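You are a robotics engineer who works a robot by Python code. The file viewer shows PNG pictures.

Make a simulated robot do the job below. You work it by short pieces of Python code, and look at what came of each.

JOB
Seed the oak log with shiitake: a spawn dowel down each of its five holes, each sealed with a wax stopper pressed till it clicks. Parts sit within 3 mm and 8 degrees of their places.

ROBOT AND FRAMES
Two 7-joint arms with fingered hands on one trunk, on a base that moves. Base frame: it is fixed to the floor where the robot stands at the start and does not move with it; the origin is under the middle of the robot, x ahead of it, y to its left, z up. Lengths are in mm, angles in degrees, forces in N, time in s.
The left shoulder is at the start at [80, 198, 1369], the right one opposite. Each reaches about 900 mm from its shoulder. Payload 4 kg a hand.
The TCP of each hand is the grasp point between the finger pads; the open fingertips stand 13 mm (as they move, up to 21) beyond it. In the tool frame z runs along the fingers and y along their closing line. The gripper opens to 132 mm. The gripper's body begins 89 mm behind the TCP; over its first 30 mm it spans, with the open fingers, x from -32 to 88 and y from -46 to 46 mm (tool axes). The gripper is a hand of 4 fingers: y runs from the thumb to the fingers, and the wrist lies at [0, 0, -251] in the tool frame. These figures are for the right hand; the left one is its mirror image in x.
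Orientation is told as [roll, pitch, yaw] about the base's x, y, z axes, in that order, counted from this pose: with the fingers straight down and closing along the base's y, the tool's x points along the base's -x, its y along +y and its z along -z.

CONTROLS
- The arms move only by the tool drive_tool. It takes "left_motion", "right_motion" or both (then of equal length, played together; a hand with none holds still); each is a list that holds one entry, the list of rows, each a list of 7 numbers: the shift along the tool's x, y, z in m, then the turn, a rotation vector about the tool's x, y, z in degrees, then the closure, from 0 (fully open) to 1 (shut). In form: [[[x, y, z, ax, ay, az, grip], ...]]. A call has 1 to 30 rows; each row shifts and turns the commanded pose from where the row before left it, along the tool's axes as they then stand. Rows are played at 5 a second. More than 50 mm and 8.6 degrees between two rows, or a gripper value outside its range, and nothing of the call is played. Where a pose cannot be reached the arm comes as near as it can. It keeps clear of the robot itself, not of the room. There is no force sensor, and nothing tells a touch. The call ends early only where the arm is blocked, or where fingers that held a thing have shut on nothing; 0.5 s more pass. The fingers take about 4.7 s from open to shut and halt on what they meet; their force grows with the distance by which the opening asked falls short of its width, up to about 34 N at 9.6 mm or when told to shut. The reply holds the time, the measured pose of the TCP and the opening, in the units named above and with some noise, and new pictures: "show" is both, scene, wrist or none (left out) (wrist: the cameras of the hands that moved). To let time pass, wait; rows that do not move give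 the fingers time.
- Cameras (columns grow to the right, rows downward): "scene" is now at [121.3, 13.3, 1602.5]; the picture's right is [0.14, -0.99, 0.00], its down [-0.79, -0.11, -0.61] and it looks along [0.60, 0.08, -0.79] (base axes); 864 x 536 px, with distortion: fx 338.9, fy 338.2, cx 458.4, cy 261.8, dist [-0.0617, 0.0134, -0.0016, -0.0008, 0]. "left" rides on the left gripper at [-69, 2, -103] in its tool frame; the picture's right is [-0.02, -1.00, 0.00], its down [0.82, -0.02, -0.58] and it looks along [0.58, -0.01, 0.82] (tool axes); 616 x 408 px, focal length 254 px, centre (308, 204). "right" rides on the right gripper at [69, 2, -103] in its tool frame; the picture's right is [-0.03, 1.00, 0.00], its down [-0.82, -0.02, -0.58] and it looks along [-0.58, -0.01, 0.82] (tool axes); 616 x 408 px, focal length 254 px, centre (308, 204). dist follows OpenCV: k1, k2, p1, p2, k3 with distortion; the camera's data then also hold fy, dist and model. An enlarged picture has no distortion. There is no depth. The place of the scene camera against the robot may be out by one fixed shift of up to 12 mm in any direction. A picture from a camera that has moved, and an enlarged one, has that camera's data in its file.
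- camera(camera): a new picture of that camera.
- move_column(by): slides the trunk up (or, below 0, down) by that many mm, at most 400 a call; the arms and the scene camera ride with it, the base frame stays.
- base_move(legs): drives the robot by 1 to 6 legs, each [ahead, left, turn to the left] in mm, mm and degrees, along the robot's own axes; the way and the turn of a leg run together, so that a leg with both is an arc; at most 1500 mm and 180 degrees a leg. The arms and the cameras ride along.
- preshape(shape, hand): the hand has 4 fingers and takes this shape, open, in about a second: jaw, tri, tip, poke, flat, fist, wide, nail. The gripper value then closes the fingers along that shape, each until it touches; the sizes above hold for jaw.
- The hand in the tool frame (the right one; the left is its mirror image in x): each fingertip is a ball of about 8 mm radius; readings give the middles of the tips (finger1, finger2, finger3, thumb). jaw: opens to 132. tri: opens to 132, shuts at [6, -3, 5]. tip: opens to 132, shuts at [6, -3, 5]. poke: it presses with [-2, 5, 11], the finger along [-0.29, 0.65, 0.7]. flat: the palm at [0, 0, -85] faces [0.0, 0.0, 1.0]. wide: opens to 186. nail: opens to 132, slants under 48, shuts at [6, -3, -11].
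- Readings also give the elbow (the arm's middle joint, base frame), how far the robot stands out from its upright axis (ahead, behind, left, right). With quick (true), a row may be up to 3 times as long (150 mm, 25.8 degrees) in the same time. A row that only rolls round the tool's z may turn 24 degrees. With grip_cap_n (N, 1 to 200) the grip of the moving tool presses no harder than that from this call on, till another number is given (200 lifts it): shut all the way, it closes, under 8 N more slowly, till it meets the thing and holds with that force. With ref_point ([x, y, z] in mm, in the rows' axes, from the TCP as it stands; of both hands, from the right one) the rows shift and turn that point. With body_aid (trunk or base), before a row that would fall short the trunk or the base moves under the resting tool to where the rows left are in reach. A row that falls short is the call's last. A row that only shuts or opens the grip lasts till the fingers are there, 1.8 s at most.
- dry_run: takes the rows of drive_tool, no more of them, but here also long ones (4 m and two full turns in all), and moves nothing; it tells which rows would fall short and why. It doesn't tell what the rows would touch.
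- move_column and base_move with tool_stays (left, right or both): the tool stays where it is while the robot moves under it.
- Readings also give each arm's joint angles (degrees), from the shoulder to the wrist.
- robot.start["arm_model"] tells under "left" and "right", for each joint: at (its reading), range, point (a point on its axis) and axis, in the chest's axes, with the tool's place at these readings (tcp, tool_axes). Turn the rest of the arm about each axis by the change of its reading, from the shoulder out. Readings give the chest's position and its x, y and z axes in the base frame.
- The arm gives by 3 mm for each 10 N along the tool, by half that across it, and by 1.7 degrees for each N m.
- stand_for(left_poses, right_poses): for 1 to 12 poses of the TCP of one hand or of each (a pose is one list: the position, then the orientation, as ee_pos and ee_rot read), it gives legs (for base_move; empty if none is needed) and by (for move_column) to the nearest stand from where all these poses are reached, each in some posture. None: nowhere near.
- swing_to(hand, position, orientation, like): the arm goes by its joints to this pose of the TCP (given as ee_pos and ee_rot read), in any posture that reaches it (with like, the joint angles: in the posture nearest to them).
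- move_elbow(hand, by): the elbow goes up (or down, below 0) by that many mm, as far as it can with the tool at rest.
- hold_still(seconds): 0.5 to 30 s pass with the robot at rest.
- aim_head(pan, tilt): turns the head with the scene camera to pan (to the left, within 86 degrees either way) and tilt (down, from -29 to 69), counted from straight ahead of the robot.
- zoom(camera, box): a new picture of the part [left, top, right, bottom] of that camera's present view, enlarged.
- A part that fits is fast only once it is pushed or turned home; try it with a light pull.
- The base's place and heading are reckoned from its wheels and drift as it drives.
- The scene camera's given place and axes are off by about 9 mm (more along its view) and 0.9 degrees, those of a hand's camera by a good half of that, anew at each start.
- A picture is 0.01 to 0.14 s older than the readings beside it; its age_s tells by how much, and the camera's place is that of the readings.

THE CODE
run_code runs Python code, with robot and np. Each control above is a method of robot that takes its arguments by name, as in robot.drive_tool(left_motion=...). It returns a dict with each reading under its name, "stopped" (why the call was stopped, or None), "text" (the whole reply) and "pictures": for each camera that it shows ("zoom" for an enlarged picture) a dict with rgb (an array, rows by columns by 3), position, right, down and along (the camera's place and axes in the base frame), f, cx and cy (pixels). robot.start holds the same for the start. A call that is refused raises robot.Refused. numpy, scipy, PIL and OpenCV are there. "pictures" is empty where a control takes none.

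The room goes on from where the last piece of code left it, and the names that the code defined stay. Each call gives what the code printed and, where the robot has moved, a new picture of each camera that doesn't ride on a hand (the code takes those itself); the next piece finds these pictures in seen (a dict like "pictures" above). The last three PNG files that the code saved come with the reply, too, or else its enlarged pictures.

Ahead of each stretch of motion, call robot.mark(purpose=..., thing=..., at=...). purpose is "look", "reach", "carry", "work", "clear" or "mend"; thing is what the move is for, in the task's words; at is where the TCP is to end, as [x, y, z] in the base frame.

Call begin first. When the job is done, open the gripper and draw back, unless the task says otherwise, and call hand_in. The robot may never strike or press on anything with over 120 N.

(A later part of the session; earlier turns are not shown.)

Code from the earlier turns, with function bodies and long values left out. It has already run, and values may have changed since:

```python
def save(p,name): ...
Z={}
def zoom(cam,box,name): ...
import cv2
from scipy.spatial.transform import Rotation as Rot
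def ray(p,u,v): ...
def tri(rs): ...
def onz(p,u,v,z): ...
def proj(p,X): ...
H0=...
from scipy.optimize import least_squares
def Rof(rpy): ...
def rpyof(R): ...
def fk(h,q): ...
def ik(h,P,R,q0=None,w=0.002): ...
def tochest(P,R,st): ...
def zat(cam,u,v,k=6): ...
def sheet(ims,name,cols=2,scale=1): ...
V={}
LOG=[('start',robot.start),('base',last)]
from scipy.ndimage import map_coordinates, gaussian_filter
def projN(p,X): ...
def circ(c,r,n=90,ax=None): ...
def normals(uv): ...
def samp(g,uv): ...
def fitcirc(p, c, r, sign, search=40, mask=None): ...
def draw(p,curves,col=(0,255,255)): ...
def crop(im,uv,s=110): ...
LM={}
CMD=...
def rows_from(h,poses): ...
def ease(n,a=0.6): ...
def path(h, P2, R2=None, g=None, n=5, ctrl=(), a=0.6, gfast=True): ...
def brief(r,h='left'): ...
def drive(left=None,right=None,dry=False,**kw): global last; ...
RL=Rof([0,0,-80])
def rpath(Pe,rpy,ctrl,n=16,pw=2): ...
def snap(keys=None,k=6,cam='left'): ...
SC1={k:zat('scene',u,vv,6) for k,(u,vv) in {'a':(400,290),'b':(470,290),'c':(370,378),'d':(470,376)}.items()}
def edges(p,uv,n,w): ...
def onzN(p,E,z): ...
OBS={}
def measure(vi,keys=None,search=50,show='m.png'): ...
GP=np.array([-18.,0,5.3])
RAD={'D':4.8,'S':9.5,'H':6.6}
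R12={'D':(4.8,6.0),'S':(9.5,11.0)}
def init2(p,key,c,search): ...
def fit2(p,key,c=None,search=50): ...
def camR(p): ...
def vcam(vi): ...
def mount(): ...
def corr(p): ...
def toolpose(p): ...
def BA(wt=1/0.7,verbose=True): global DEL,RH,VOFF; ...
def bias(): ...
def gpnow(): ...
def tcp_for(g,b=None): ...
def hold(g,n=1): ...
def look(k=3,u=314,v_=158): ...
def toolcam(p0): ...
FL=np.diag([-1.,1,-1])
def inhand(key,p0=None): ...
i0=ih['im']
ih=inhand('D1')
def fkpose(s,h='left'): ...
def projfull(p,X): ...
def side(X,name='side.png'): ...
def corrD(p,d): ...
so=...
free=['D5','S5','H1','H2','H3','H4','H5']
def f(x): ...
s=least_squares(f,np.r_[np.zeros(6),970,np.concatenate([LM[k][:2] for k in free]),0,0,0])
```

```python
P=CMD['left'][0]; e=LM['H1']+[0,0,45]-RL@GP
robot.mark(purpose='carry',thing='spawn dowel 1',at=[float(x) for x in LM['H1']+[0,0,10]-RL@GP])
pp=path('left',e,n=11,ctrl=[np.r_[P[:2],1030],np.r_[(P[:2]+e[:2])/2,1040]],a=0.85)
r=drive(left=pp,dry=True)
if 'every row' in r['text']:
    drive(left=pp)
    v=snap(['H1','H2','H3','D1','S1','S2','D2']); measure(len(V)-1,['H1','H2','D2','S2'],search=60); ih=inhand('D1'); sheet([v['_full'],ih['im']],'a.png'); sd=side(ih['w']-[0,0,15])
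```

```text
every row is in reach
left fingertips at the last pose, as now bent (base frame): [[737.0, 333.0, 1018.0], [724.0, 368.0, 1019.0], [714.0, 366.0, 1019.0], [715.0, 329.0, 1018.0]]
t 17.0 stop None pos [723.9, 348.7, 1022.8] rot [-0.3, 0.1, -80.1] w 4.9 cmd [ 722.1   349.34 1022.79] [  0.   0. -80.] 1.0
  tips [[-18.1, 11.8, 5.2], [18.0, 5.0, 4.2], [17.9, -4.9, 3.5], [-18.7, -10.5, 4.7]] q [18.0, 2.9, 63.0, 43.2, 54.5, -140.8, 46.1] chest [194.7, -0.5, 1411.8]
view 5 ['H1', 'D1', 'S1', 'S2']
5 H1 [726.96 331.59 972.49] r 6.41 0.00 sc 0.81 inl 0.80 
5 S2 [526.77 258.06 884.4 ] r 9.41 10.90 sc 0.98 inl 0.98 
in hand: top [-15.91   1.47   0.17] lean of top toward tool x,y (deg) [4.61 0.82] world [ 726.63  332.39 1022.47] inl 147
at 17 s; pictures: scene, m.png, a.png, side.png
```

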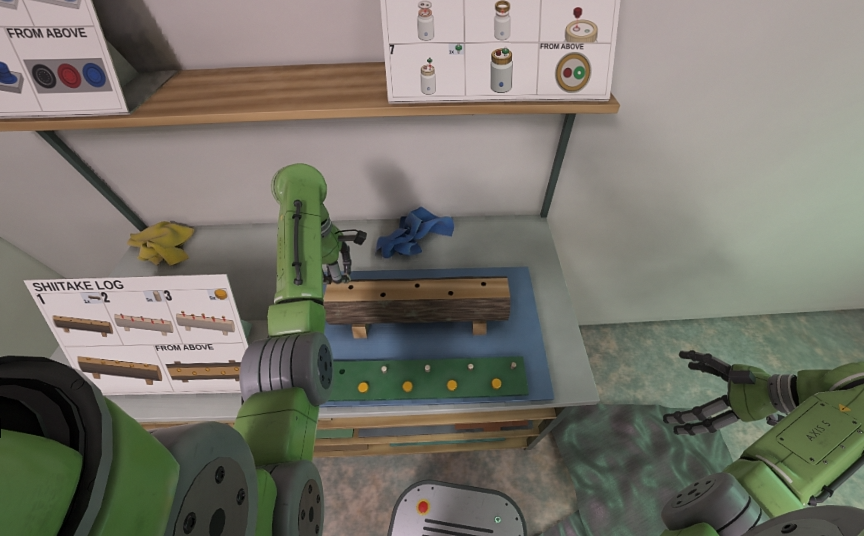

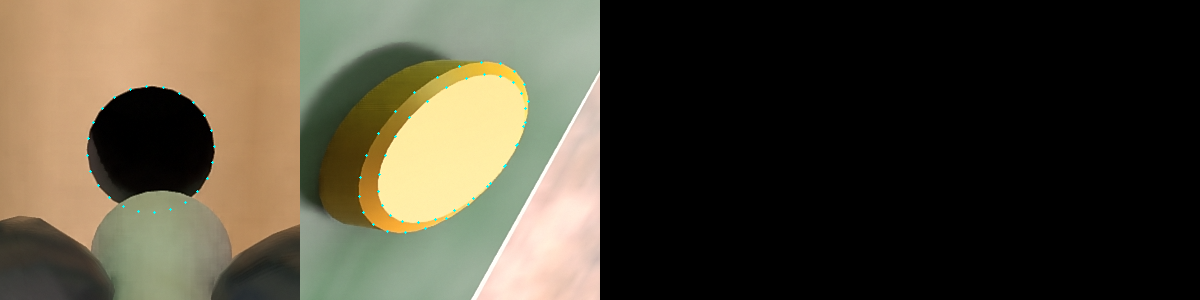

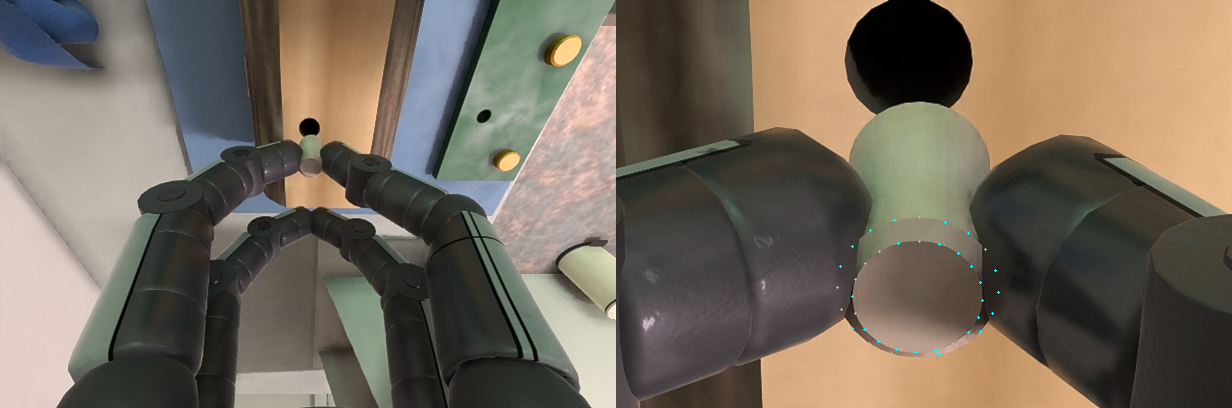

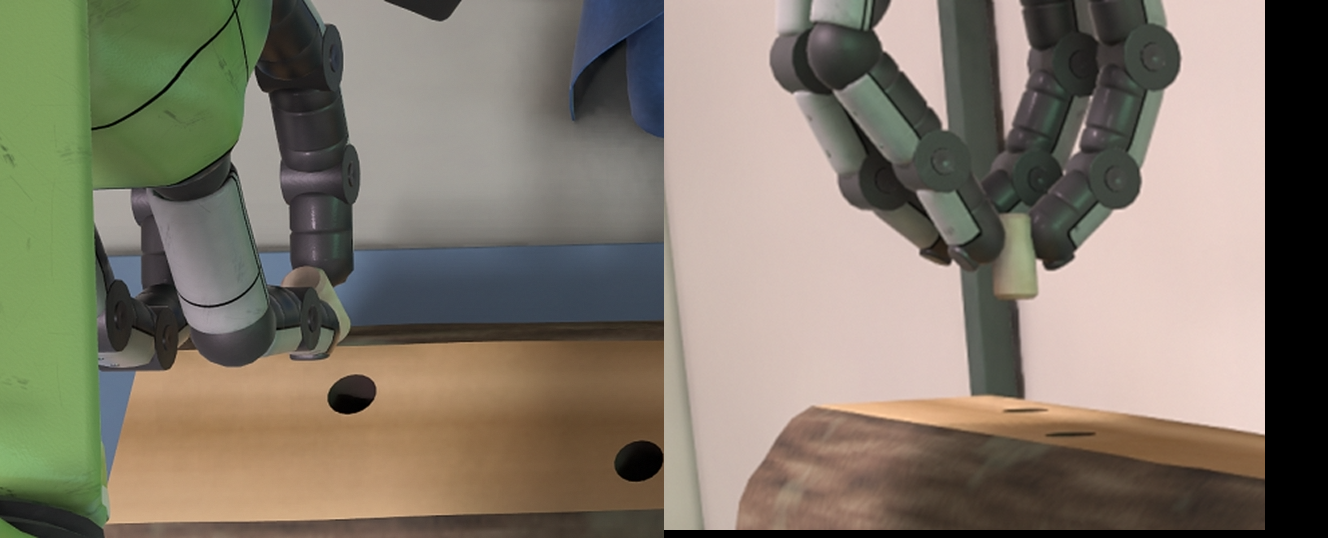

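```python
import inspect
LEN={'D':22.8,'S':9.5}
def inhand(key,p0=None,zt=None):
    t=key[0]
    if p0 is None: p0=zat('left',312,152,6 if t=='D' else 4.5)
    p=toolcam(p0); P,R=toolpose(p0); r1,r2=R12[t]
    c=FL@(GP+[0,0,(-5 if t=='D' else -2) if zt is None else zt])
    g=gaussian_filter(p['rgb'].astype(np.float32)@np.array([.3,.5,.2],np.float32),1.0); gy,gx=np.gradient(g)
    uv=projN(p,circ(c,r1,48)); n=normals(uv); uc=projN(p,c)[0]
    u2=projN(p,circ(c-[0,0,r2-r1],r2,48)); n2=normals(u2); sel=np.abs(n2[:,1])>0.7; uv=np.r_[uv,u2[sel]]; n=np.r_[n,n2[sel]]
    sh=np.stack(np.meshgrid(np.arange(-45,46,1.5),np.arange(-60,61,1.5)),-1).reshape(-1,1,2); best=(-1,)
    for s in [0.97,0.985,1,1.015,1.03]:
        q=uc+(uv-uc)*s+sh; a,b=samp(gx,q),samp(gy,q)
        d=np.abs(a*n[:,0]+b*n[:,1])-1.5*np.abs(a*n[:,1]-b*n[:,0]); sc=np.tanh(np.maximum(d,0)/2.5).mean(1); i=sc.argmax()
        if sc[i]>best[0]: best=(sc[i],s,sh[i,0])
    u0=uc+best[2]; c=onz(p,*u0,c[2]); c=p['position']+(c-p['position'])/best[1]
    x=np.r_[c,0,0]
    def model(x):
        ax=np.array([x[3],x[4],1.]); ax/=np.linalg.norm(ax)
        return [projN(p,circ(x[:3]-ax*d,r_,120,ax)) for d,r_ in [(0,r1),(r2-r1,r2),(LEN[t],r2)]]
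    for it,w in enumerate([5,3.5,2.5,2.5,2.5]):
        U=model(x); N=[normals(u) for u in U]; sep=((U[1]-U[0])*N[0]).sum(1)
        E,O=zip(*[edges(p,u,n,ww) for u,n,ww in zip(U,N,[w,w,9 if it==3 else w])])
        O=[O[0]&(sep>7),O[1]&(np.abs(N[1][:,1])>0.65),O[2]&(N[2][:,1]<-0.45)&(it>=3)]
        def f(x): return np.concatenate([((a-e)*n).sum(1)[o] for a,e,n,o in zip(model(x),E,N,O)])
        s=least_squares(f,x,loss='cauchy',f_scale=0.6); x=s.x
        if it==2: l0=np.degrees([-x[3],x[4]])
    ax=np.array([x[3],x[4],1.]); ax/=np.linalg.norm(ax); top=FL@x[:3]; axt=FL@ax
    print('in hand: top',top,'lean',np.degrees(axt[:2]),'(top only',l0,') world',P+R@top,'world lean',np.degrees((R@axt)[:2]),'inl',int(np.sum(np.abs(s.fun)<1)))
    return dict(top=top,ax=axt,w=P+R@top,axw=R@axt,p=p0,im=draw(p0,[a[::6] for a in model(x)]))
ih=inhand('D1',ih['p'])
pr=sd[1]; im=cv2.resize(pr['rgb'][70:270,200:340],None,fx=4,fy=4,interpolation=cv2.INTER_CUBIC)
ps=sd[0]; im2=cv2.resize(ps['rgb'][240:440,360:500],None,fx=4,fy=4,interpolation=cv2.INTER_CUBIC)
sheet([im,im2],'b.png'); sheet([ih['im']],'a.png',1)
print(projN(pr,[ih['w'],ih['w']-24*ih['axw'],[727,332,972.5],[727,333,968]]))
```

```text
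in hand: top [-15.9    1.47   0.18] lean [4.59 0.86] (top only [4.63 0.82] ) world [ 726.63  332.39 1022.46] world lean [0.38 4.72] inl 149
[[313.11 248.77]
 [305.78 177.58]
 [298.47 102.05]
 [297.96  89.31]]
at 17 s; pictures: b.png, a.png
```

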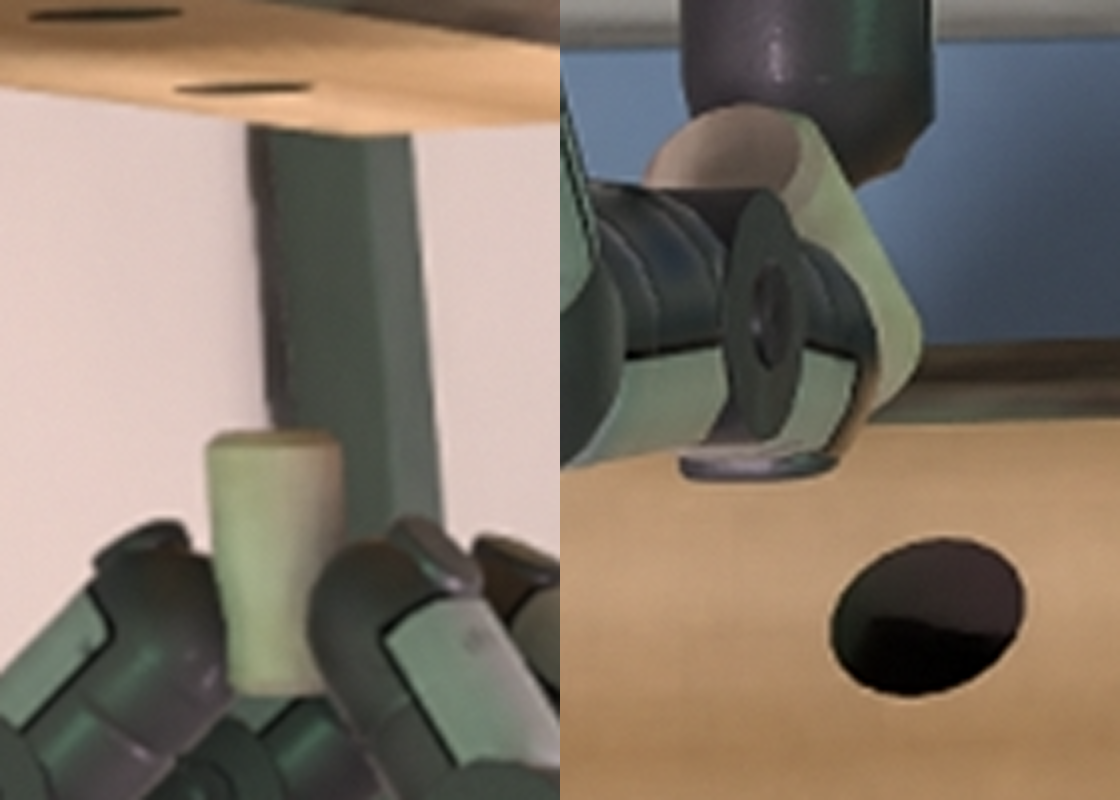

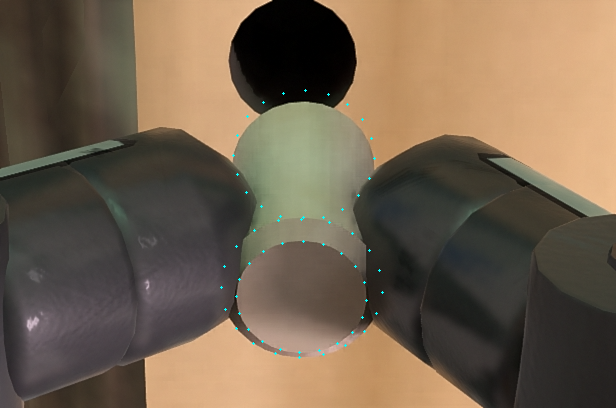

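```python
LEN['D']=20.8; FULL={'D':22.0}
ih=inhand('D1',ih['p'])
for i in range(5): LM['H%d'%(i+1)][2]=971.0
RAD['H']=6.47
measure(5,['H1'],show=None); LM['H1']=OBS[(5,'H1')]['c'].copy()
def aim(ih,L,target,straighten=True,gain=1.0):
    # commanded pose that puts the part's bottom at target, axis upright
    P,R=toolpose(ih['p']); b=ih['top']-L*ih['ax']; Pc,Rc,_=CMD['left']
    dR=Rot.from_rotvec(np.cross(ih['axw'],[0,0,1.])*gain).as_matrix() if straighten else np.eye(3)
    Rn=dR@Rc; err=(P+R@b)-(Pc+Rc@b)
    print('bottom now',P+R@b,'target',np.array(target),'bias',err)
    return np.array(target)-err-Rn@b,Rn
e,Rn=aim(ih,22,LM['H1']+[0,0,4])
drive(left=path('left',e,Rn,n=5,ctrl=[e+[0,0,10]],a=0.8))
def holefit(key,ih):
    p=corr(ih['p']); c=LM[key].copy(); g=gaussian_filter(p['rgb'].astype(float).mean(2),0.9)
    uv=projN(p,circ(c,RAD['H'],120)); n=normals(uv); sel=n[:,1]<-0.3; ts=np.arange(-22,22.01,0.25)
    Pp=uv[sel][:,None]+ts[None,:,None]*n[sel][:,None]; a=samp(g,Pp+1*n[sel][:,None]); b=samp(g,Pp-1*n[sel][:,None]); d=a-b
    i=d.argmax(1); ok=(d.max(1)>25)&(i>0)&(i<len(ts)-1); W=onzN(p,Pp[np.arange(len(i)),i][ok],c[2])
    if len(W)<12: print('hole not seen'); return None
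    s=least_squares(lambda x:np.hypot(*(W[:,:2]-x).T)-RAD['H'],c[:2],loss='cauchy',f_scale=0.08); c[:2]=s.x
    print('hole seen at',c,'inl',int(np.sum(np.abs(s.fun)<0.15)),'of',sel.sum()); ih['im']=draw(ih['im'],[projN(p,circ(c,RAD['H'],24))],(255,0,0)); return c
ih=inhand('D1'); hc=holefit('H1',ih); print('bottom',ih['w']-22*ih['axw']); sheet([ih['im']],'a.png',1); sd=side(ih['w']-[0,0,15])
```

```text
in hand: top [-15.81   1.47   0.36] lean [4.34 0.76] (top only [4.63 0.82] ) world [ 726.61  332.48 1022.28] world lean [0.33 4.45] inl 187
5 H1 [726.84 332.08 971.  ] r 6.47 0.00 sc 0.81 inl 0.80 
bottom now [ 726.48  330.77 1000.35] target [726.84 332.08 975.  ] bias [ 0.19 -1.56 -0.15]
t 18.4 stop None pos [722.6, 348.3, 998.2] rot [1.0, 4.4, -80.1] w 4.9 cmd [722.33 348.87 998.67] [  1.1    4.33 -79.96] 1.0
  tips [[-18.1, 11.8, 5.2], [18.0, 5.0, 4.2], [17.9, -4.9, 3.5], [-18.7, -10.5, 4.7]] q [15.8, 1.4, 58.5, 48.0, 45.9, -135.0, 42.7] chest [194.2, -0.8, 1411.8]
in hand: top [-15.85   1.46   0.29] lean [4.36 0.7 ] (top only [4.59 0.75] ) world [725.82 333.31 997.18] world lean [-0.23 -0.04] inl 183
hole seen at [726.76 332.62 971.  ] inl 48 of 48
bottom [725.91 333.32 975.18]
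at 18 s; pictures: scene, a.png, side.png
```

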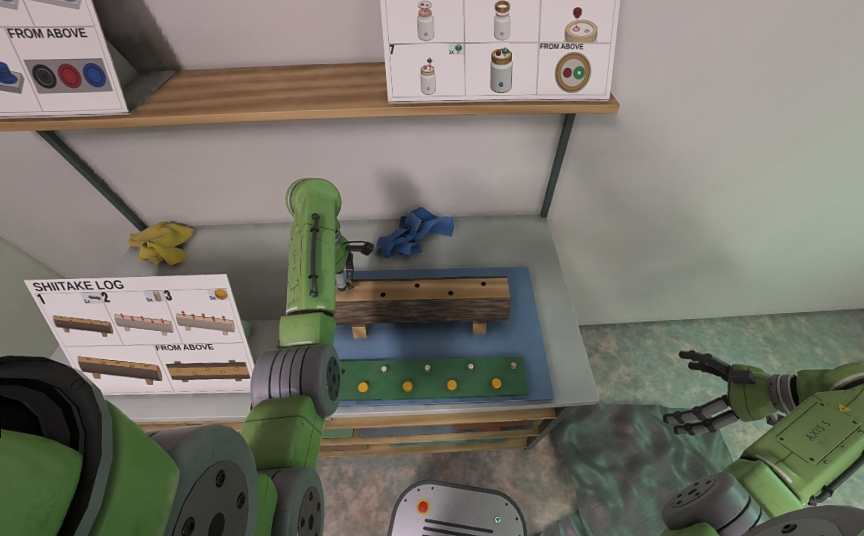

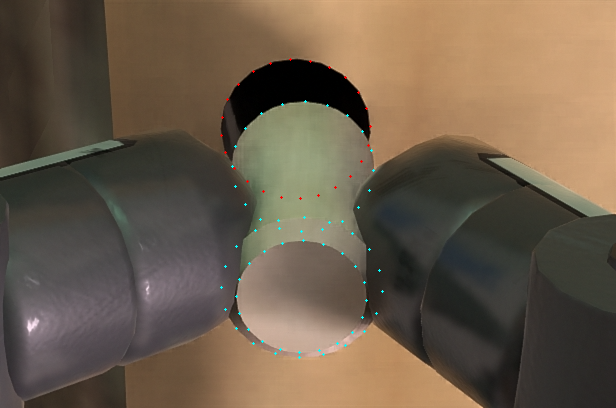

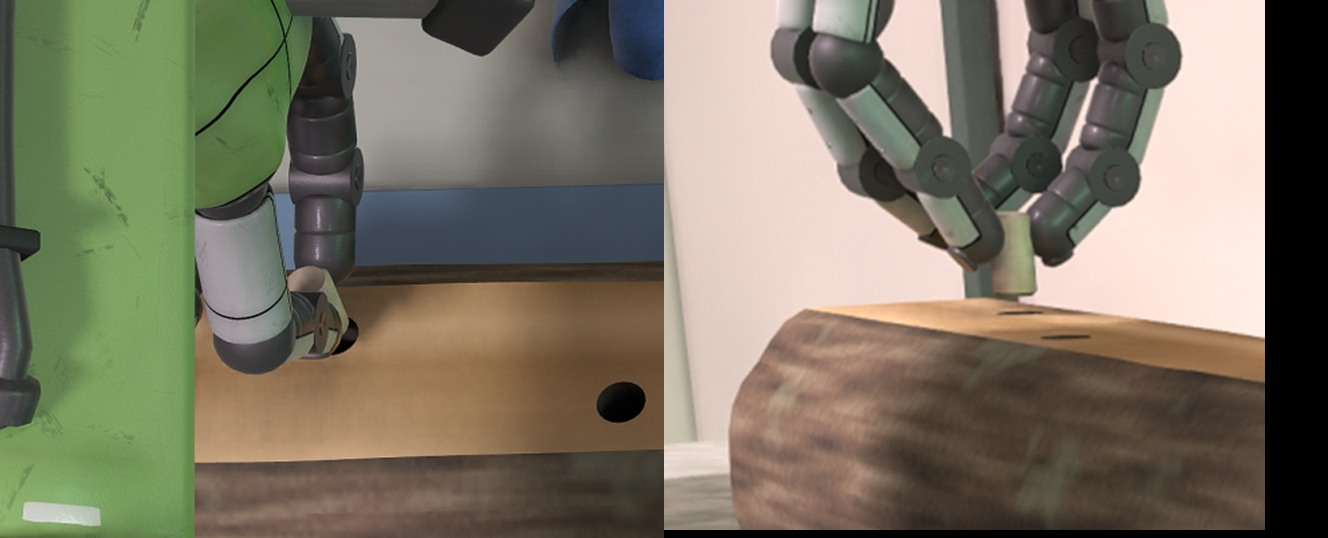

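```python
e,Rn=aim(ih,22,hc-[0,0,6.6],straighten=False)
z0=CMD['left'][0][2]
pp=[(np.r_[e[:2],z],Rn,1.0) for z in [z0-1.5,z0-3.5,z0-6,z0-8.7,e[2]]]
drive(left=pp)
ih=inhand('D1'); hc2=holefit('H1',ih); print('bottom',ih['w']-22*ih['axw']); sheet([ih['p']],'a.png',1); sd=side(ih['w']-[0,0,15])
```

```text
bottom now [725.91 333.32 975.18] target [726.76 332.62 964.4 ] bias [-0.78 -0.27 -0.03]
t 19.8 stop None pos [721.6, 345.8, 986.4] rot [1.0, 4.4, -80.1] w 4.9 cmd [723.19 348.17 987.89] [  1.1    4.33 -79.96] 1.0
  tips [[-18.1, 11.8, 5.2], [18.0, 5.0, 4.2], [17.9, -4.9, 3.5], [-18.7, -10.5, 4.7]] q [15.6, 1.5, 56.8, 48.3, 44.5, -132.9, 41.7] chest [193.3, -1.2, 1412.9]
in hand: top [-15.97   1.46   0.08] lean [2.78 0.71] (top only [2.79 0.69] ) world [727.33 331.04 987.08] world lean [ 0.12 -1.59] inl 155
hole not seen
bottom [727.29 331.64 965.09]
at 20 s; pictures: scene, a.png, side.png
```

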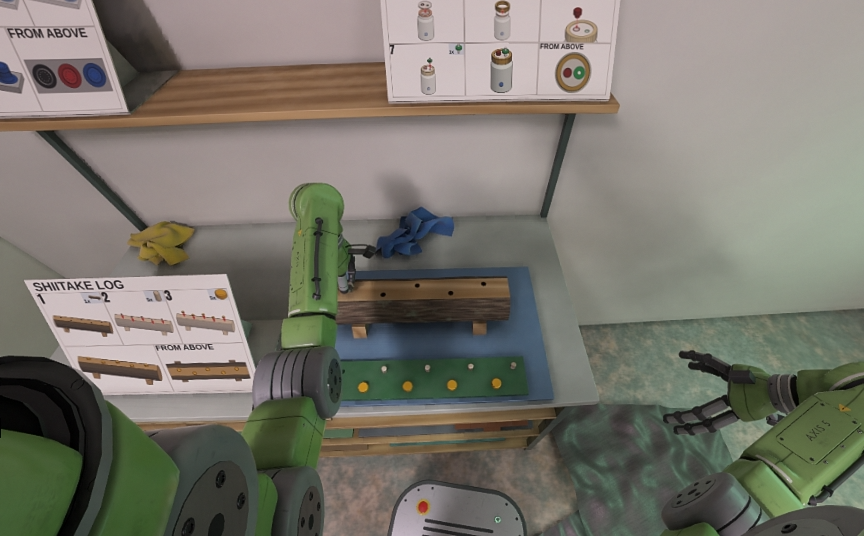

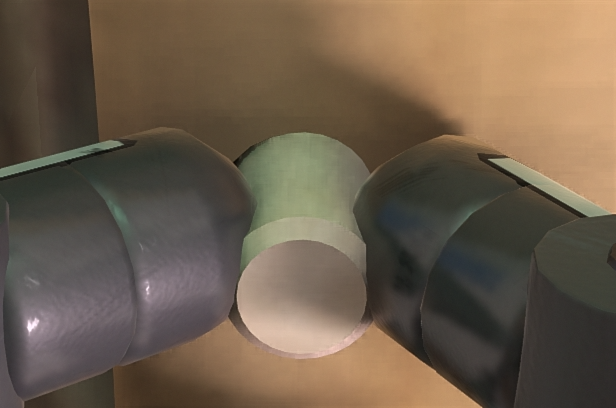

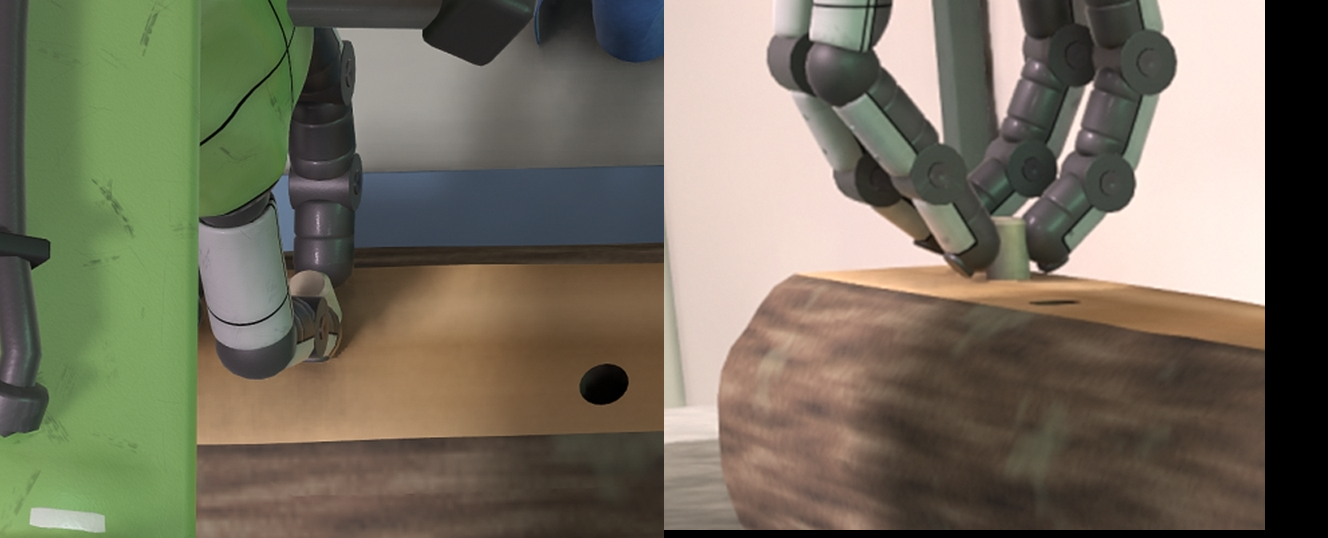

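```python
robot.mark(purpose='clear',thing='spawn dowel 1',at=[float(x) for x in CMD['left'][0]])
drive(left=hold(0.82))
v=snap(['H1']); measure(len(V)-1,['H1'],search=30); sheet([look(),v['H1']],'a.png')
```

```text
t 21.2 stop None pos [721.6, 345.5, 986.4] rot [1.0, 4.4, -80.1] w 24.3 cmd [723.19 348.17 987.89] [  1.1    4.33 -79.96] 0.82
  tips [[-18.1, 19.9, 5.2], [17.9, 18.9, 5.1], [18.3, -18.9, 4.6], [-17.6, -19.9, 5.2]] q [15.6, 1.4, 56.8, 48.3, 44.5, -132.9, 41.7] chest [193.4, -1.4, 1412.9]
view 6 ['H1']
6 H1 [727.64 332.29 971.  ] r 6.49 0.00 sc 0.91 inl 0.99
at 21 s; pictures: scene, m.png, a.png
```

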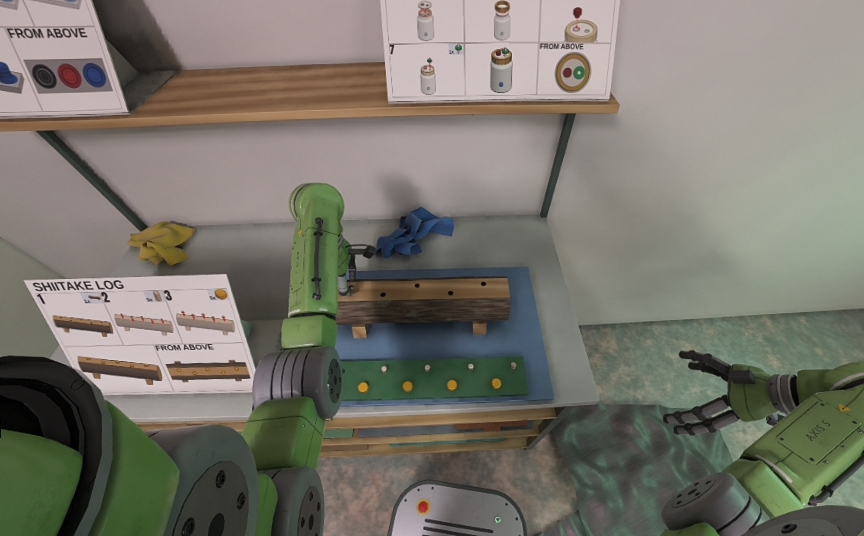

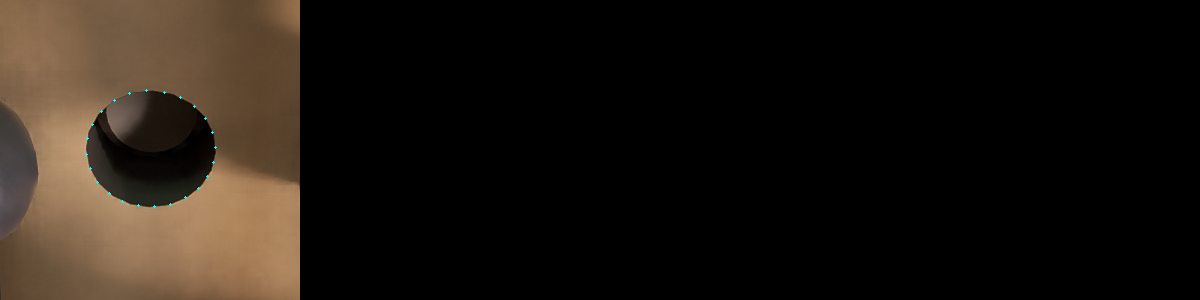

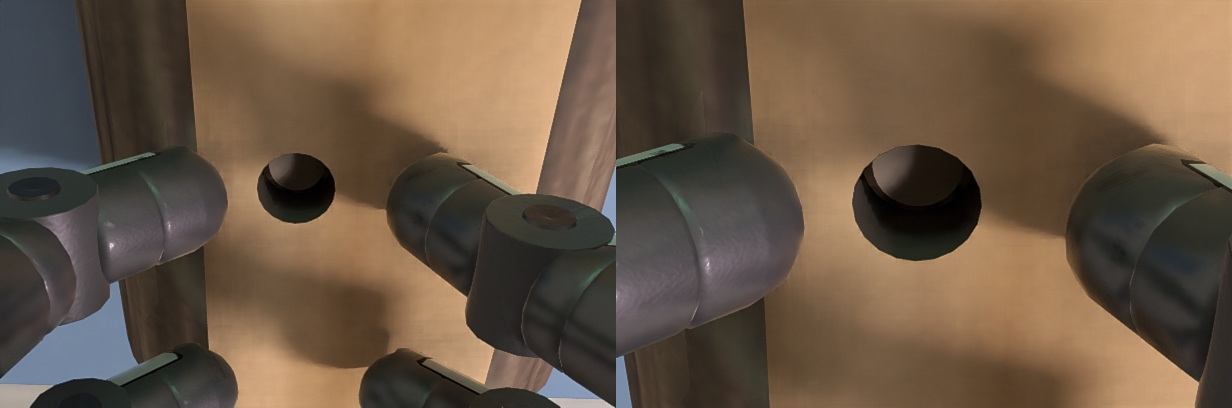

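```python
BA()
GP=np.array([-18.6,0.4,5.3]); BIAS=np.array([0.4,0.2,0.3])
def to_part(key,zg,g,n=11,label=None,dry=False):
    P=CMD['left'][0]; e=np.r_[LM[key][:2],zg]-RL@GP-BIAS
    robot.mark(purpose='reach',thing=label or ('spawn dowel ' if key[0]=='D' else 'wax stopper ')+key[1],at=[float(x) for x in e])
    c1=np.r_[P[:2]*0.85+e[:2]*0.15,1030]; c2=np.r_[e[:2],1040]; c3=np.r_[e[:2],935]
    pp=path('left',e,RL,g=g,n=n,ctrl=[c1,c2,c3],a=0.85)
    if dry: print(np.array([p[0] for p in pp])); return drive(left=pp,dry=True)
    return drive(left=pp)
def atpart(key):
    v=snap([key]); measure(len(V)-1,[key],search=40,show=None); P,R=toolpose(v['_full']); t=R.T@(OBS[(len(V)-1,key)]['c']-P)
    print('part top in tool',t,'gp',gpnow(),'bias',bias()); save(look(),'a.png'); return t
to_part('D2',884.8,0.82,n=12,dry=True);
```

```text
tips res [[ 0.42 -0.84  1.18 -0.35  0.71  0.09  1.39 -0.36]
 [ 0.55  0.06  0.16 -0.39  0.82 -0.04  0.44 -0.  ]]
DEL [-2.05  1.29  2.02  0.22  0.01  0.1 ] sd [0.34 0.4  0.71 0.12 0.1  0.1 ] rad [ 5.99 10.97  6.47]
{'D1': array([555.99, 319.25, 889.5 ]), 'D2': array([573.16, 220.87, 889.44]), 'D3': array([591.04, 123.14, 889.45]), 'D4': array([608.33,  25.6 , 889.43]), 'H1': array([727.3 , 331.53, 972.09]), 'S1': array([508.77, 354.75, 884.87]), 'S2': array([526.22, 256.89, 884.68]), 'S3': array([543.85, 159.09, 884.75]), 'S4': array([561.42,  61.36, 884.72])}
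voff {1: array([ 0.09, -0.04, -0.11]), 2: array([-0.06,  0.14, -0.01]), 3: array([ 0.45, -0.09, -0.06]), 4: array([-0.14, -0.19, -0.11]), 5: array([ 0.2 , -0.02,  0.29]), 6: array([-0.5 , -0.02,  0.01])}
[[ 719.96  345.88  992.64]
 [ 710.68  339.3  1001.01]
 [ 693.09  326.82 1009.57]
 [ 667.8   308.89 1014.17]
 [ 638.77  288.3  1011.11]
 [ 611.5   268.96  998.61]
 [ 590.49  254.06  977.78]
 [ 577.51  244.86  952.47]
 [ 571.41  240.53  927.76]
 [ 569.47  239.16  908.02]
 [ 569.15  238.93  895.37]
 [ 569.13  238.92  889.8 ]]
every row is in reach
left fingertips at the last pose, as now bent (base frame): [[592.0, 224.0, 884.0], [585.0, 260.0, 884.0], [547.0, 253.0, 884.0], [553.0, 217.0, 884.0]]
at 21 s; pictures: scene
```

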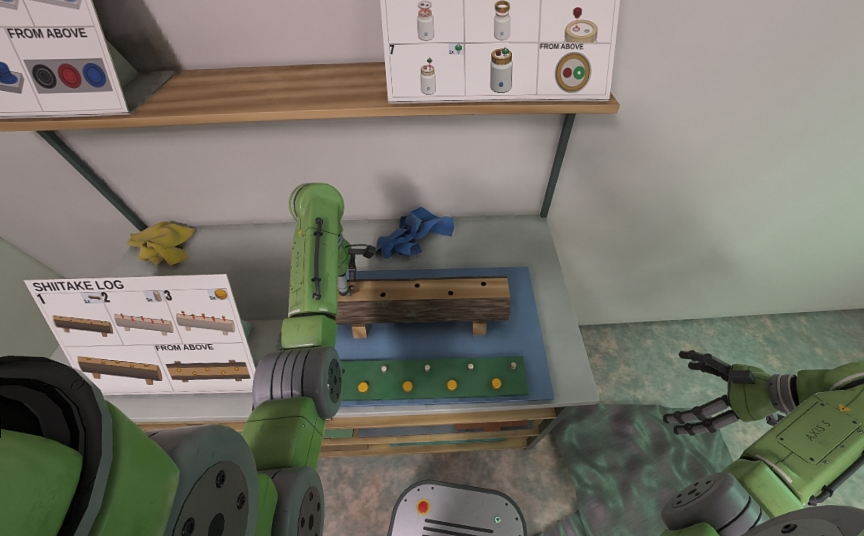

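```python
for i in range(2,6): LM['H%d'%i]=f.L['H%d'%i]*[1,1,0]+[1.6,-0.4,972.0]
LM['D5']=LM['D4']+[17.6,-97.6,0]; LM['S5']=LM['S4']+[17.5,-97.7,0]
RL=Rof([0,0,-92])
to_part('D2',885.4,0.82,n=12)
t=atpart('D2')
```

```text
t 24.1 stop None pos [572.7, 238.7, 890.9] rot [-0.4, 0.2, -91.8] w 24.9 cmd [573.01 239.27 890.4 ] [  0.   0. -92.] 0.82
  tips [[-18.1, 19.9, 5.2], [17.9, 18.9, 5.1], [18.3, -18.9, 4.6], [-17.6, -19.9, 5.2]] q [7.3, -36.0, 58.9, 75.8, 42.2, -122.6, 32.8] chest [192.7, -1.1, 1407.2]
view 7 ['D2']
7 D2 [573.49 219.07 889.44] r 4.68 5.88 sc 0.91 inl 1.00 
part top in tool [-20.32   0.57  -0.1 ] gp [573.35 220.81 884.05] bias [ 0.59  0.14 -1.05]
at 24 s; pictures: scene, a.png
```

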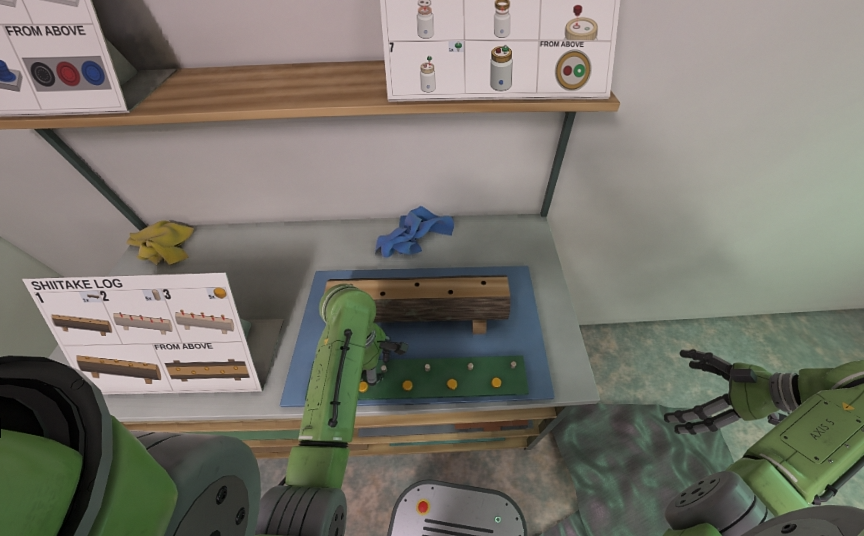

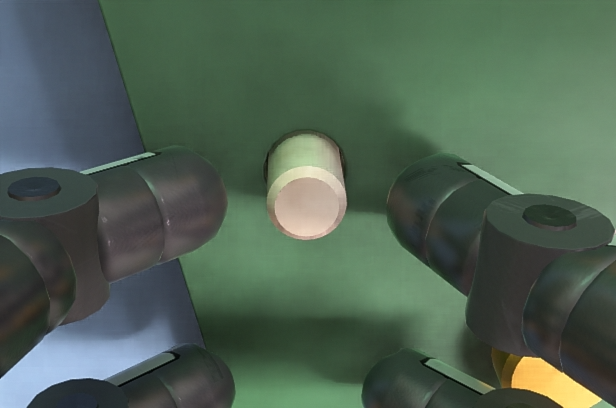

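```python
RT={'D':5.99,'S':10.97,'H':6.47}
def bysize(vi,key):
    o=OBS[(vi,key)]; p=corr(vcam(vi)); d=p['along']+o['xy'][0]*p['right']+o['xy'][1]*p['down']
    X=p['position']+d*(RT[key[0]]/o['rr'])/(-d[2]); P,R=toolpose(vcam(vi)); return R.T@(X-P),X
print(bysize(4,'D1'),bysize(7,'D2'))
def atpart(key):
    v=snap([key]); measure(len(V)-1,[key],search=40,show=None); t,X=bysize(len(V)-1,key)
    print('part top in tool (by size)',t,'gp',gpnow(),'bias',bias()); save(look(),'a.png'); return t
drive(left=hold(1.0),grip_cap_n=10)
ih=inhand('D2'); sheet([ih['p'],ih['im']],'a.png')
```

```text
(array([-18.25,  -0.72,  -0.04]), array([556.19, 319.38, 889.82])) (array([-19.46,   0.51,   1.75]), array([573.45, 219.95, 887.59]))
t 26.1 stop None pos [572.7, 238.6, 891.0] rot [-0.3, 0.2, -91.8] w 3.8 cmd [573.01 239.27 890.4 ] [  0.   0. -92.] 1.0
  tips [[-18.1, 12.3, 4.4], [17.8, 4.8, 5.3], [17.7, -4.7, 4.3], [-17.9, -10.5, 5.4]] q [7.3, -36.0, 58.9, 75.8, 42.2, -122.6, 32.8] chest [192.6, -1.0, 1407.2]
in hand: top [-19.24   1.68   1.31] lean [1.86 1.2 ] (top only [2.04 1.39] ) world [574.69 220.14 888.14] world lean [1.51 1.69] inl 141
at 26 s; pictures: scene, a.png
```

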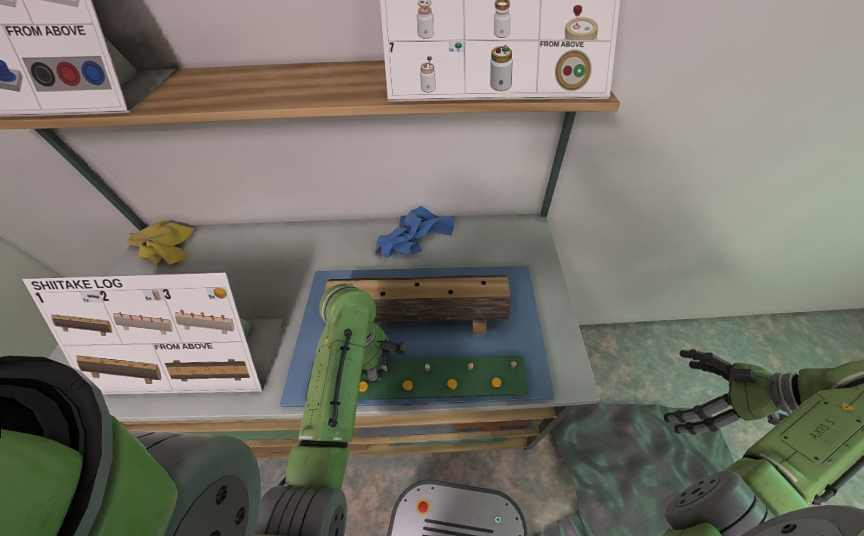

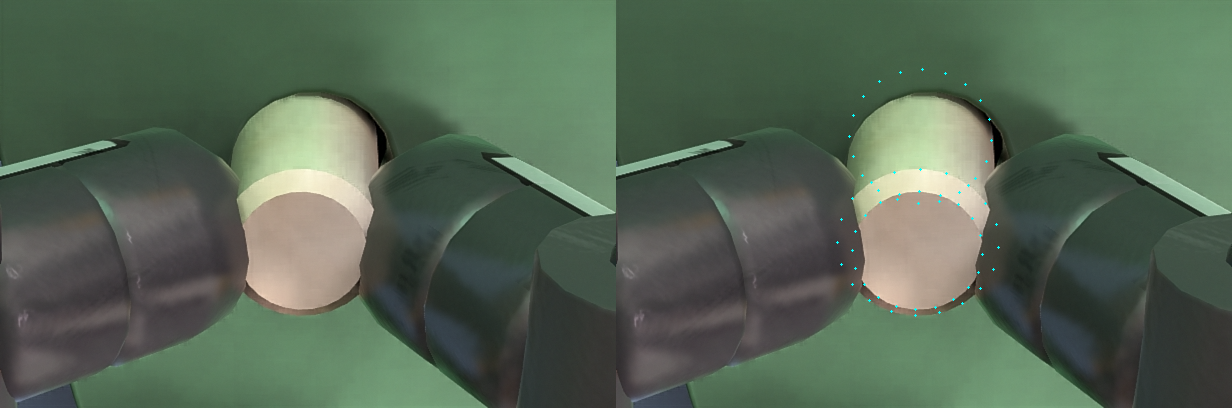

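```python
GP=np.array([-19.0,1.2,5.3])
# hole outline from the full view of hole 1
p=corr(V[6]['H1']); t_,X=bysize(6,'H1'); uv=projN(p,circ(X,6.47,360)); E,ok=edges(p,uv,normals(uv),4); W=onzN(p,E,X[2])-X
th=np.arctan2(W[:,1],W[:,0]); rr=np.hypot(W[:,0],W[:,1]); amp=[abs(np.mean((rr-rr.mean())*np.exp(-1j*n*th))) for n in range(40)]; NH=int(np.argmax(amp[5:])+5)
ph=np.angle(np.mean((rr-rr.mean())*np.exp(1j*NH*th)))/NH; print(NH,np.degrees(ph),rr.mean(),rr.min(),rr.max())
def hr(th):
    a=np.mod(th-ph,2*np.pi/NH)-np.pi/NH; return 6.47/(1+(np.pi/NH)**2/6)/np.cos(a)
TH=np.linspace(0,2*np.pi,160,endpoint=False)
def hpoly(c): return np.array(c)+np.c_[hr(TH)*np.cos(TH),hr(TH)*np.sin(TH),0*TH]
def holefit(key,ih,p0=None):
    if p0 is None:
        full=robot.camera(camera='left')['pictures']['left']; u=projN(corr(full),LM[key])[0]; p0=zat('left',u[0],u[1]+6,6)
    p=corr(p0); c=LM[key].copy(); g=gaussian_filter(p['rgb'].astype(float).mean(2),0.9)
    for it,w in enumerate([30,5,3]):
        uv=projN(p,hpoly(c)); n=normals(projN(p,circ(c,6.47,160))); sel=n[:,1]<(-0.4 if it==0 else 0.3); ts=np.arange(-w,w+.01,0.1)
        Pp=uv[:,None]+ts[None,:,None]*n[:,None]; a=samp(g,Pp+0.75*n[:,None]); b=samp(g,Pp-0.75*n[:,None]); d=a-b
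        i=d.argmax(1); E=Pp[np.arange(len(i)),i]; ok=sel&(samp(g,E-3*n)<0.55*samp(g,E+3*n))&(i>0)&(i<len(ts)-1)
        if ok.sum()<12: print('hole not seen'); ih['him']=p0['rgb']; return None
        z0=LM[key][2]
        s=least_squares(lambda x:np.r_[((projN(p,hpoly(x))-E)*n).sum(1)[ok],(x[2]-z0)/(0.01 if it==0 else 3.0)],c,loss='cauchy',f_scale=3 if it==0 else 0.6); c=s.x
    print('hole seen at',c,'inl',int(np.sum(np.abs(s.fun)<1)),'of 160'); ih['him']=draw(p0,[projN(p,hpoly(c))[::8]],(255,0,0)); return c
def carry(key,ih,L,gap,label,n=11):
    P=CMD['left'][0]; Rsave=CMD['left'][1]
    b=ih['top']-L*ih['ax']; Rn=Rot.from_rotvec(np.cross(Rsave@ih['ax'],[0,0,1.])).as_matrix()@Rsave
    e=LM[key]+[0,0,gap]-Rn@b
    robot.mark(purpose='carry',thing=label,at=[float(x) for x in e-[0,0,gap+6]])
    first=[(P+[0,0,3],Rsave,CMD['left'][2]),(P+[0,0,11],Rsave,CMD['left'][2])]
    CMD['left'][0]=first[-1][0]
    pp=path('left',e,Rn,n=n,ctrl=[np.r_[P[:2],975],np.r_[P[:2]*0.9+e[:2]*0.1,1050],np.r_[e[:2],e[2]+40]],a=0.6)
    CMD['left'][0]=P
    return first+pp
pp=carry('H2',ih,22,9,'spawn dowel 2'); print(np.array([p[0] for p in pp]))
r=drive(left=pp,dry=True)
if 'every row' in r['text']:
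    drive(left=pp); ih=inhand('D2'); hc=holefit('H2',ih); print('bottom',ih['w']-22*ih['axw']); sheet([ih['im'],ih['him']],'a.png'); sd=side(ih['w']-[0,0,15])
```

```text
20 -7.67341204791531 6.445201094931571 6.380521160023667 6.592389937689608
[[ 573.01  239.27  893.4 ]
 [ 573.01  239.27  901.4 ]
 [ 573.27  239.33  916.2 ]
 [ 575.04  239.68  937.73]
 [ 580.5   240.77  963.05]
 [ 592.07  243.09  988.35]
 [ 611.01  246.89 1009.7 ]
 [ 636.17  251.92 1024.02]
 [ 663.71  257.44 1029.97]
 [ 688.34  262.37 1028.27]
 [ 705.6   265.83 1021.3 ]
 [ 714.01  267.51 1012.4 ]
 [ 715.84  267.88 1004.89]]
every row is in reach
left fingertips at the last pose, as now bent (base frame): [[729.0, 249.0, 1000.0], [722.0, 286.0, 1000.0], [712.0, 286.0, 1000.0], [706.0, 250.0, 999.0]]
t 29.1 stop None pos [716.5, 269.6, 1007.2] rot [0.9, 2.0, -91.7] w 3.0 cmd [ 715.84  267.88 1004.89] [  1.2    1.86 -91.98] 1.0
  tips [[-17.5, 11.8, 4.6], [17.8, 4.8, 5.3], [17.7, -4.7, 4.3], [-17.9, -10.5, 5.4]] q [7.7, -7.2, 68.8, 47.2, 50.0, -137.2, 41.4] chest [193.1, -0.8, 1409.3]
in hand: top [-18.97   1.55   1.41] lean [1.93 0.91] (top only [2.28 1.02] ) world [ 717.23  250.29 1003.6 ] world lean [-0.09  0.12] inl 167
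hole seen at [719.06 249.39 970.99] inl 78 of 160
bottom [717.26 250.24 981.6 ]
at 29 s; pictures: scene, a.png, side.png
```

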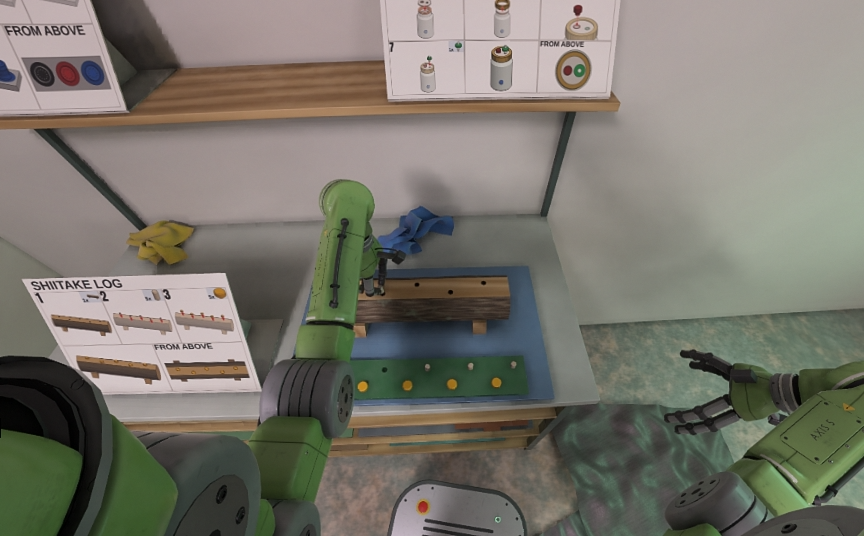

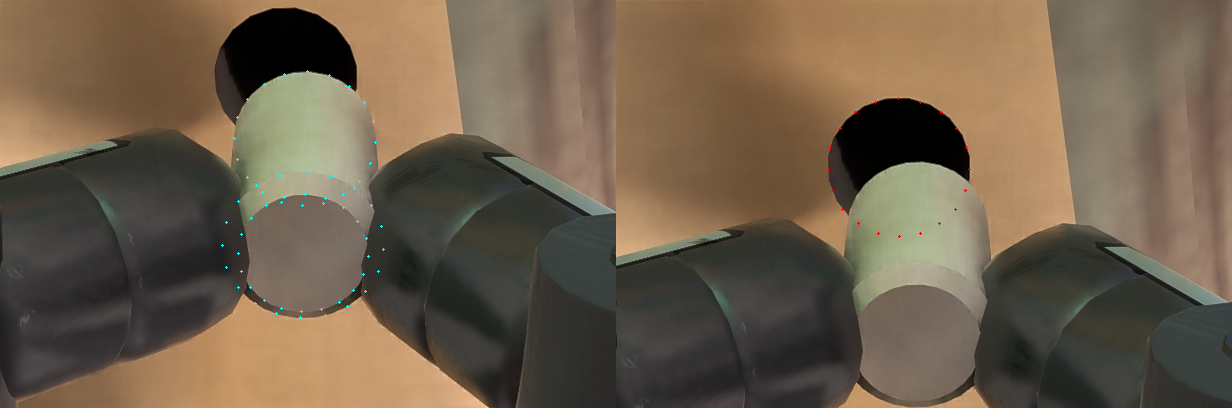

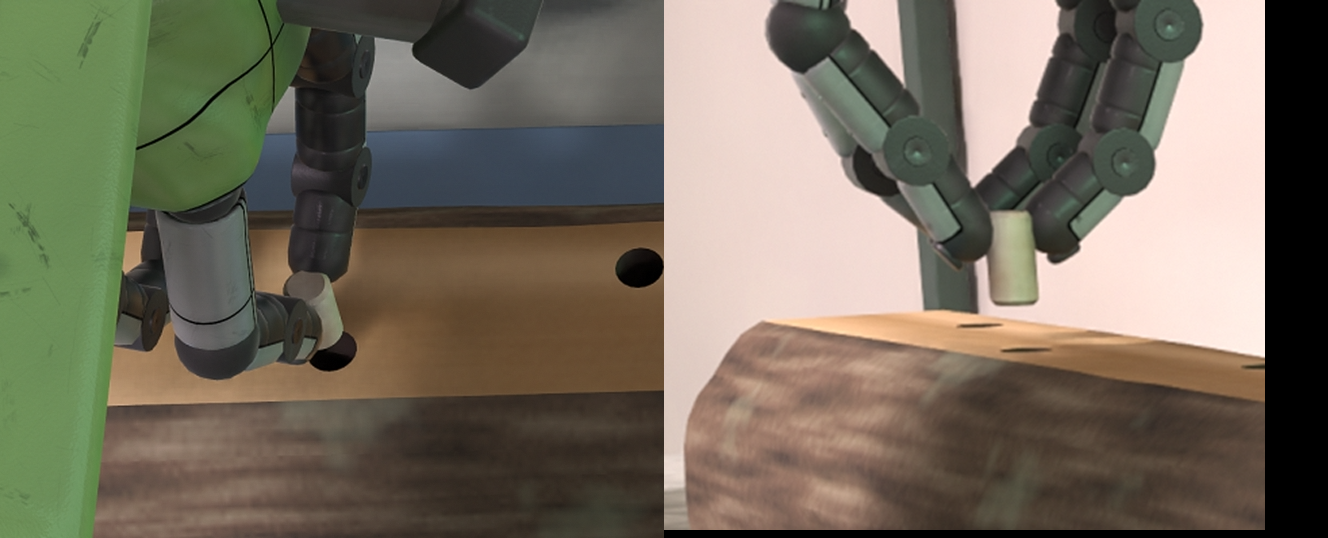

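```python
def state(pk,hk,L):
    ih=inhand(pk); hc=holefit(hk,ih); b=ih['w']-L*ih['axw']
    if hc is not None: print('  bottom - hole',b-hc)
    return ih,hc,b
def approach(ih,hc,L,gap=2.5,n=3):
    e,Rn=aim(ih,L,hc+[0,0,gap],straighten=np.hypot(*ih['axw'][:2])>0.015); drive(left=path('left',e,Rn,n=n,ctrl=[e+[0,0,3]],a=0.5))
def insert(ih,hc,L,depth):
    e,Rn=aim(ih,L,hc-[0,0,depth],straighten=False); P=CMD['left'][0]; e[:2]=P[:2]+0.8*(e[:2]-P[:2])
    drive(left=[(np.r_[e[:2],P[2]+(e[2]-P[2])*s],Rn,CMD['left'][2]) for s in [0.14,0.38,0.7,1]])
LM['H2']=hc.copy()
approach(ih,hc,22); ih,hc,b=state('D2','H2',22); ims=[ih['him']]
if hc is not None and np.hypot(*(b-hc)[:2])<1.6:
    insert(ih,hc,22,7); ih=inhand('D2'); ims.append(ih['p'])
sheet(ims,'a.png'); sd=side(ih['w']-[0,0,15])
```

```text
bottom now [717.26 250.24 981.6 ] target [719.06 249.39 973.49] bias [0.38 1.35 0.7 ]
t 30.1 stop None pos [717.2, 266.7, 996.1] rot [1.0, 2.2, -91.8] w 3.0 cmd [717.64 267.03 996.78] [  1.2    1.86 -91.98] 1.0
  tips [[-17.5, 11.8, 4.6], [17.8, 4.8, 5.3], [17.7, -4.7, 4.3], [-17.9, -10.5, 5.4]] q [7.5, -6.6, 66.9, 47.5, 48.6, -135.2, 40.2] chest [193.0, -0.8, 1409.3]
in hand: top [-18.95   1.55   1.38] lean [1.94 1.02] (top only [2.26 1.06] ) world [718.69 248.81 993.65] world lean [ 0.05 -0.1 ] inl 174
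hole seen at [718.4  249.23 970.57] inl 76 of 160
  bottom - hole [ 0.27 -0.38  1.07]
bottom now [718.67 248.85 971.65] target [718.4  249.23 963.57] bias [ 0.03  0.8  -1.17]
t 31.2 stop None pos [717.4, 266.1, 988.1] rot [1.0, 2.2, -91.8] w 3.1 cmd [717.42 267.33 988.71] [  1.2    1.86 -91.98] 1.0
  tips [[-19.1, 12.9, 3.9], [17.8, 4.8, 5.3], [17.7, -4.7, 4.3], [-17.9, -10.5, 5.4]] q [7.3, -6.4, 65.6, 47.8, 47.5, -133.7, 39.3] chest [193.0, -0.6, 1409.3]
in hand: top [-19.2    1.83   0.8 ] lean [-0.64  2.29] (top only [-0.6   2.29] ) world [720.09 246.8  987.45] world lean [ 1.23 -2.66] inl 153
at 31 s; pictures: scene, a.png, side.png
```

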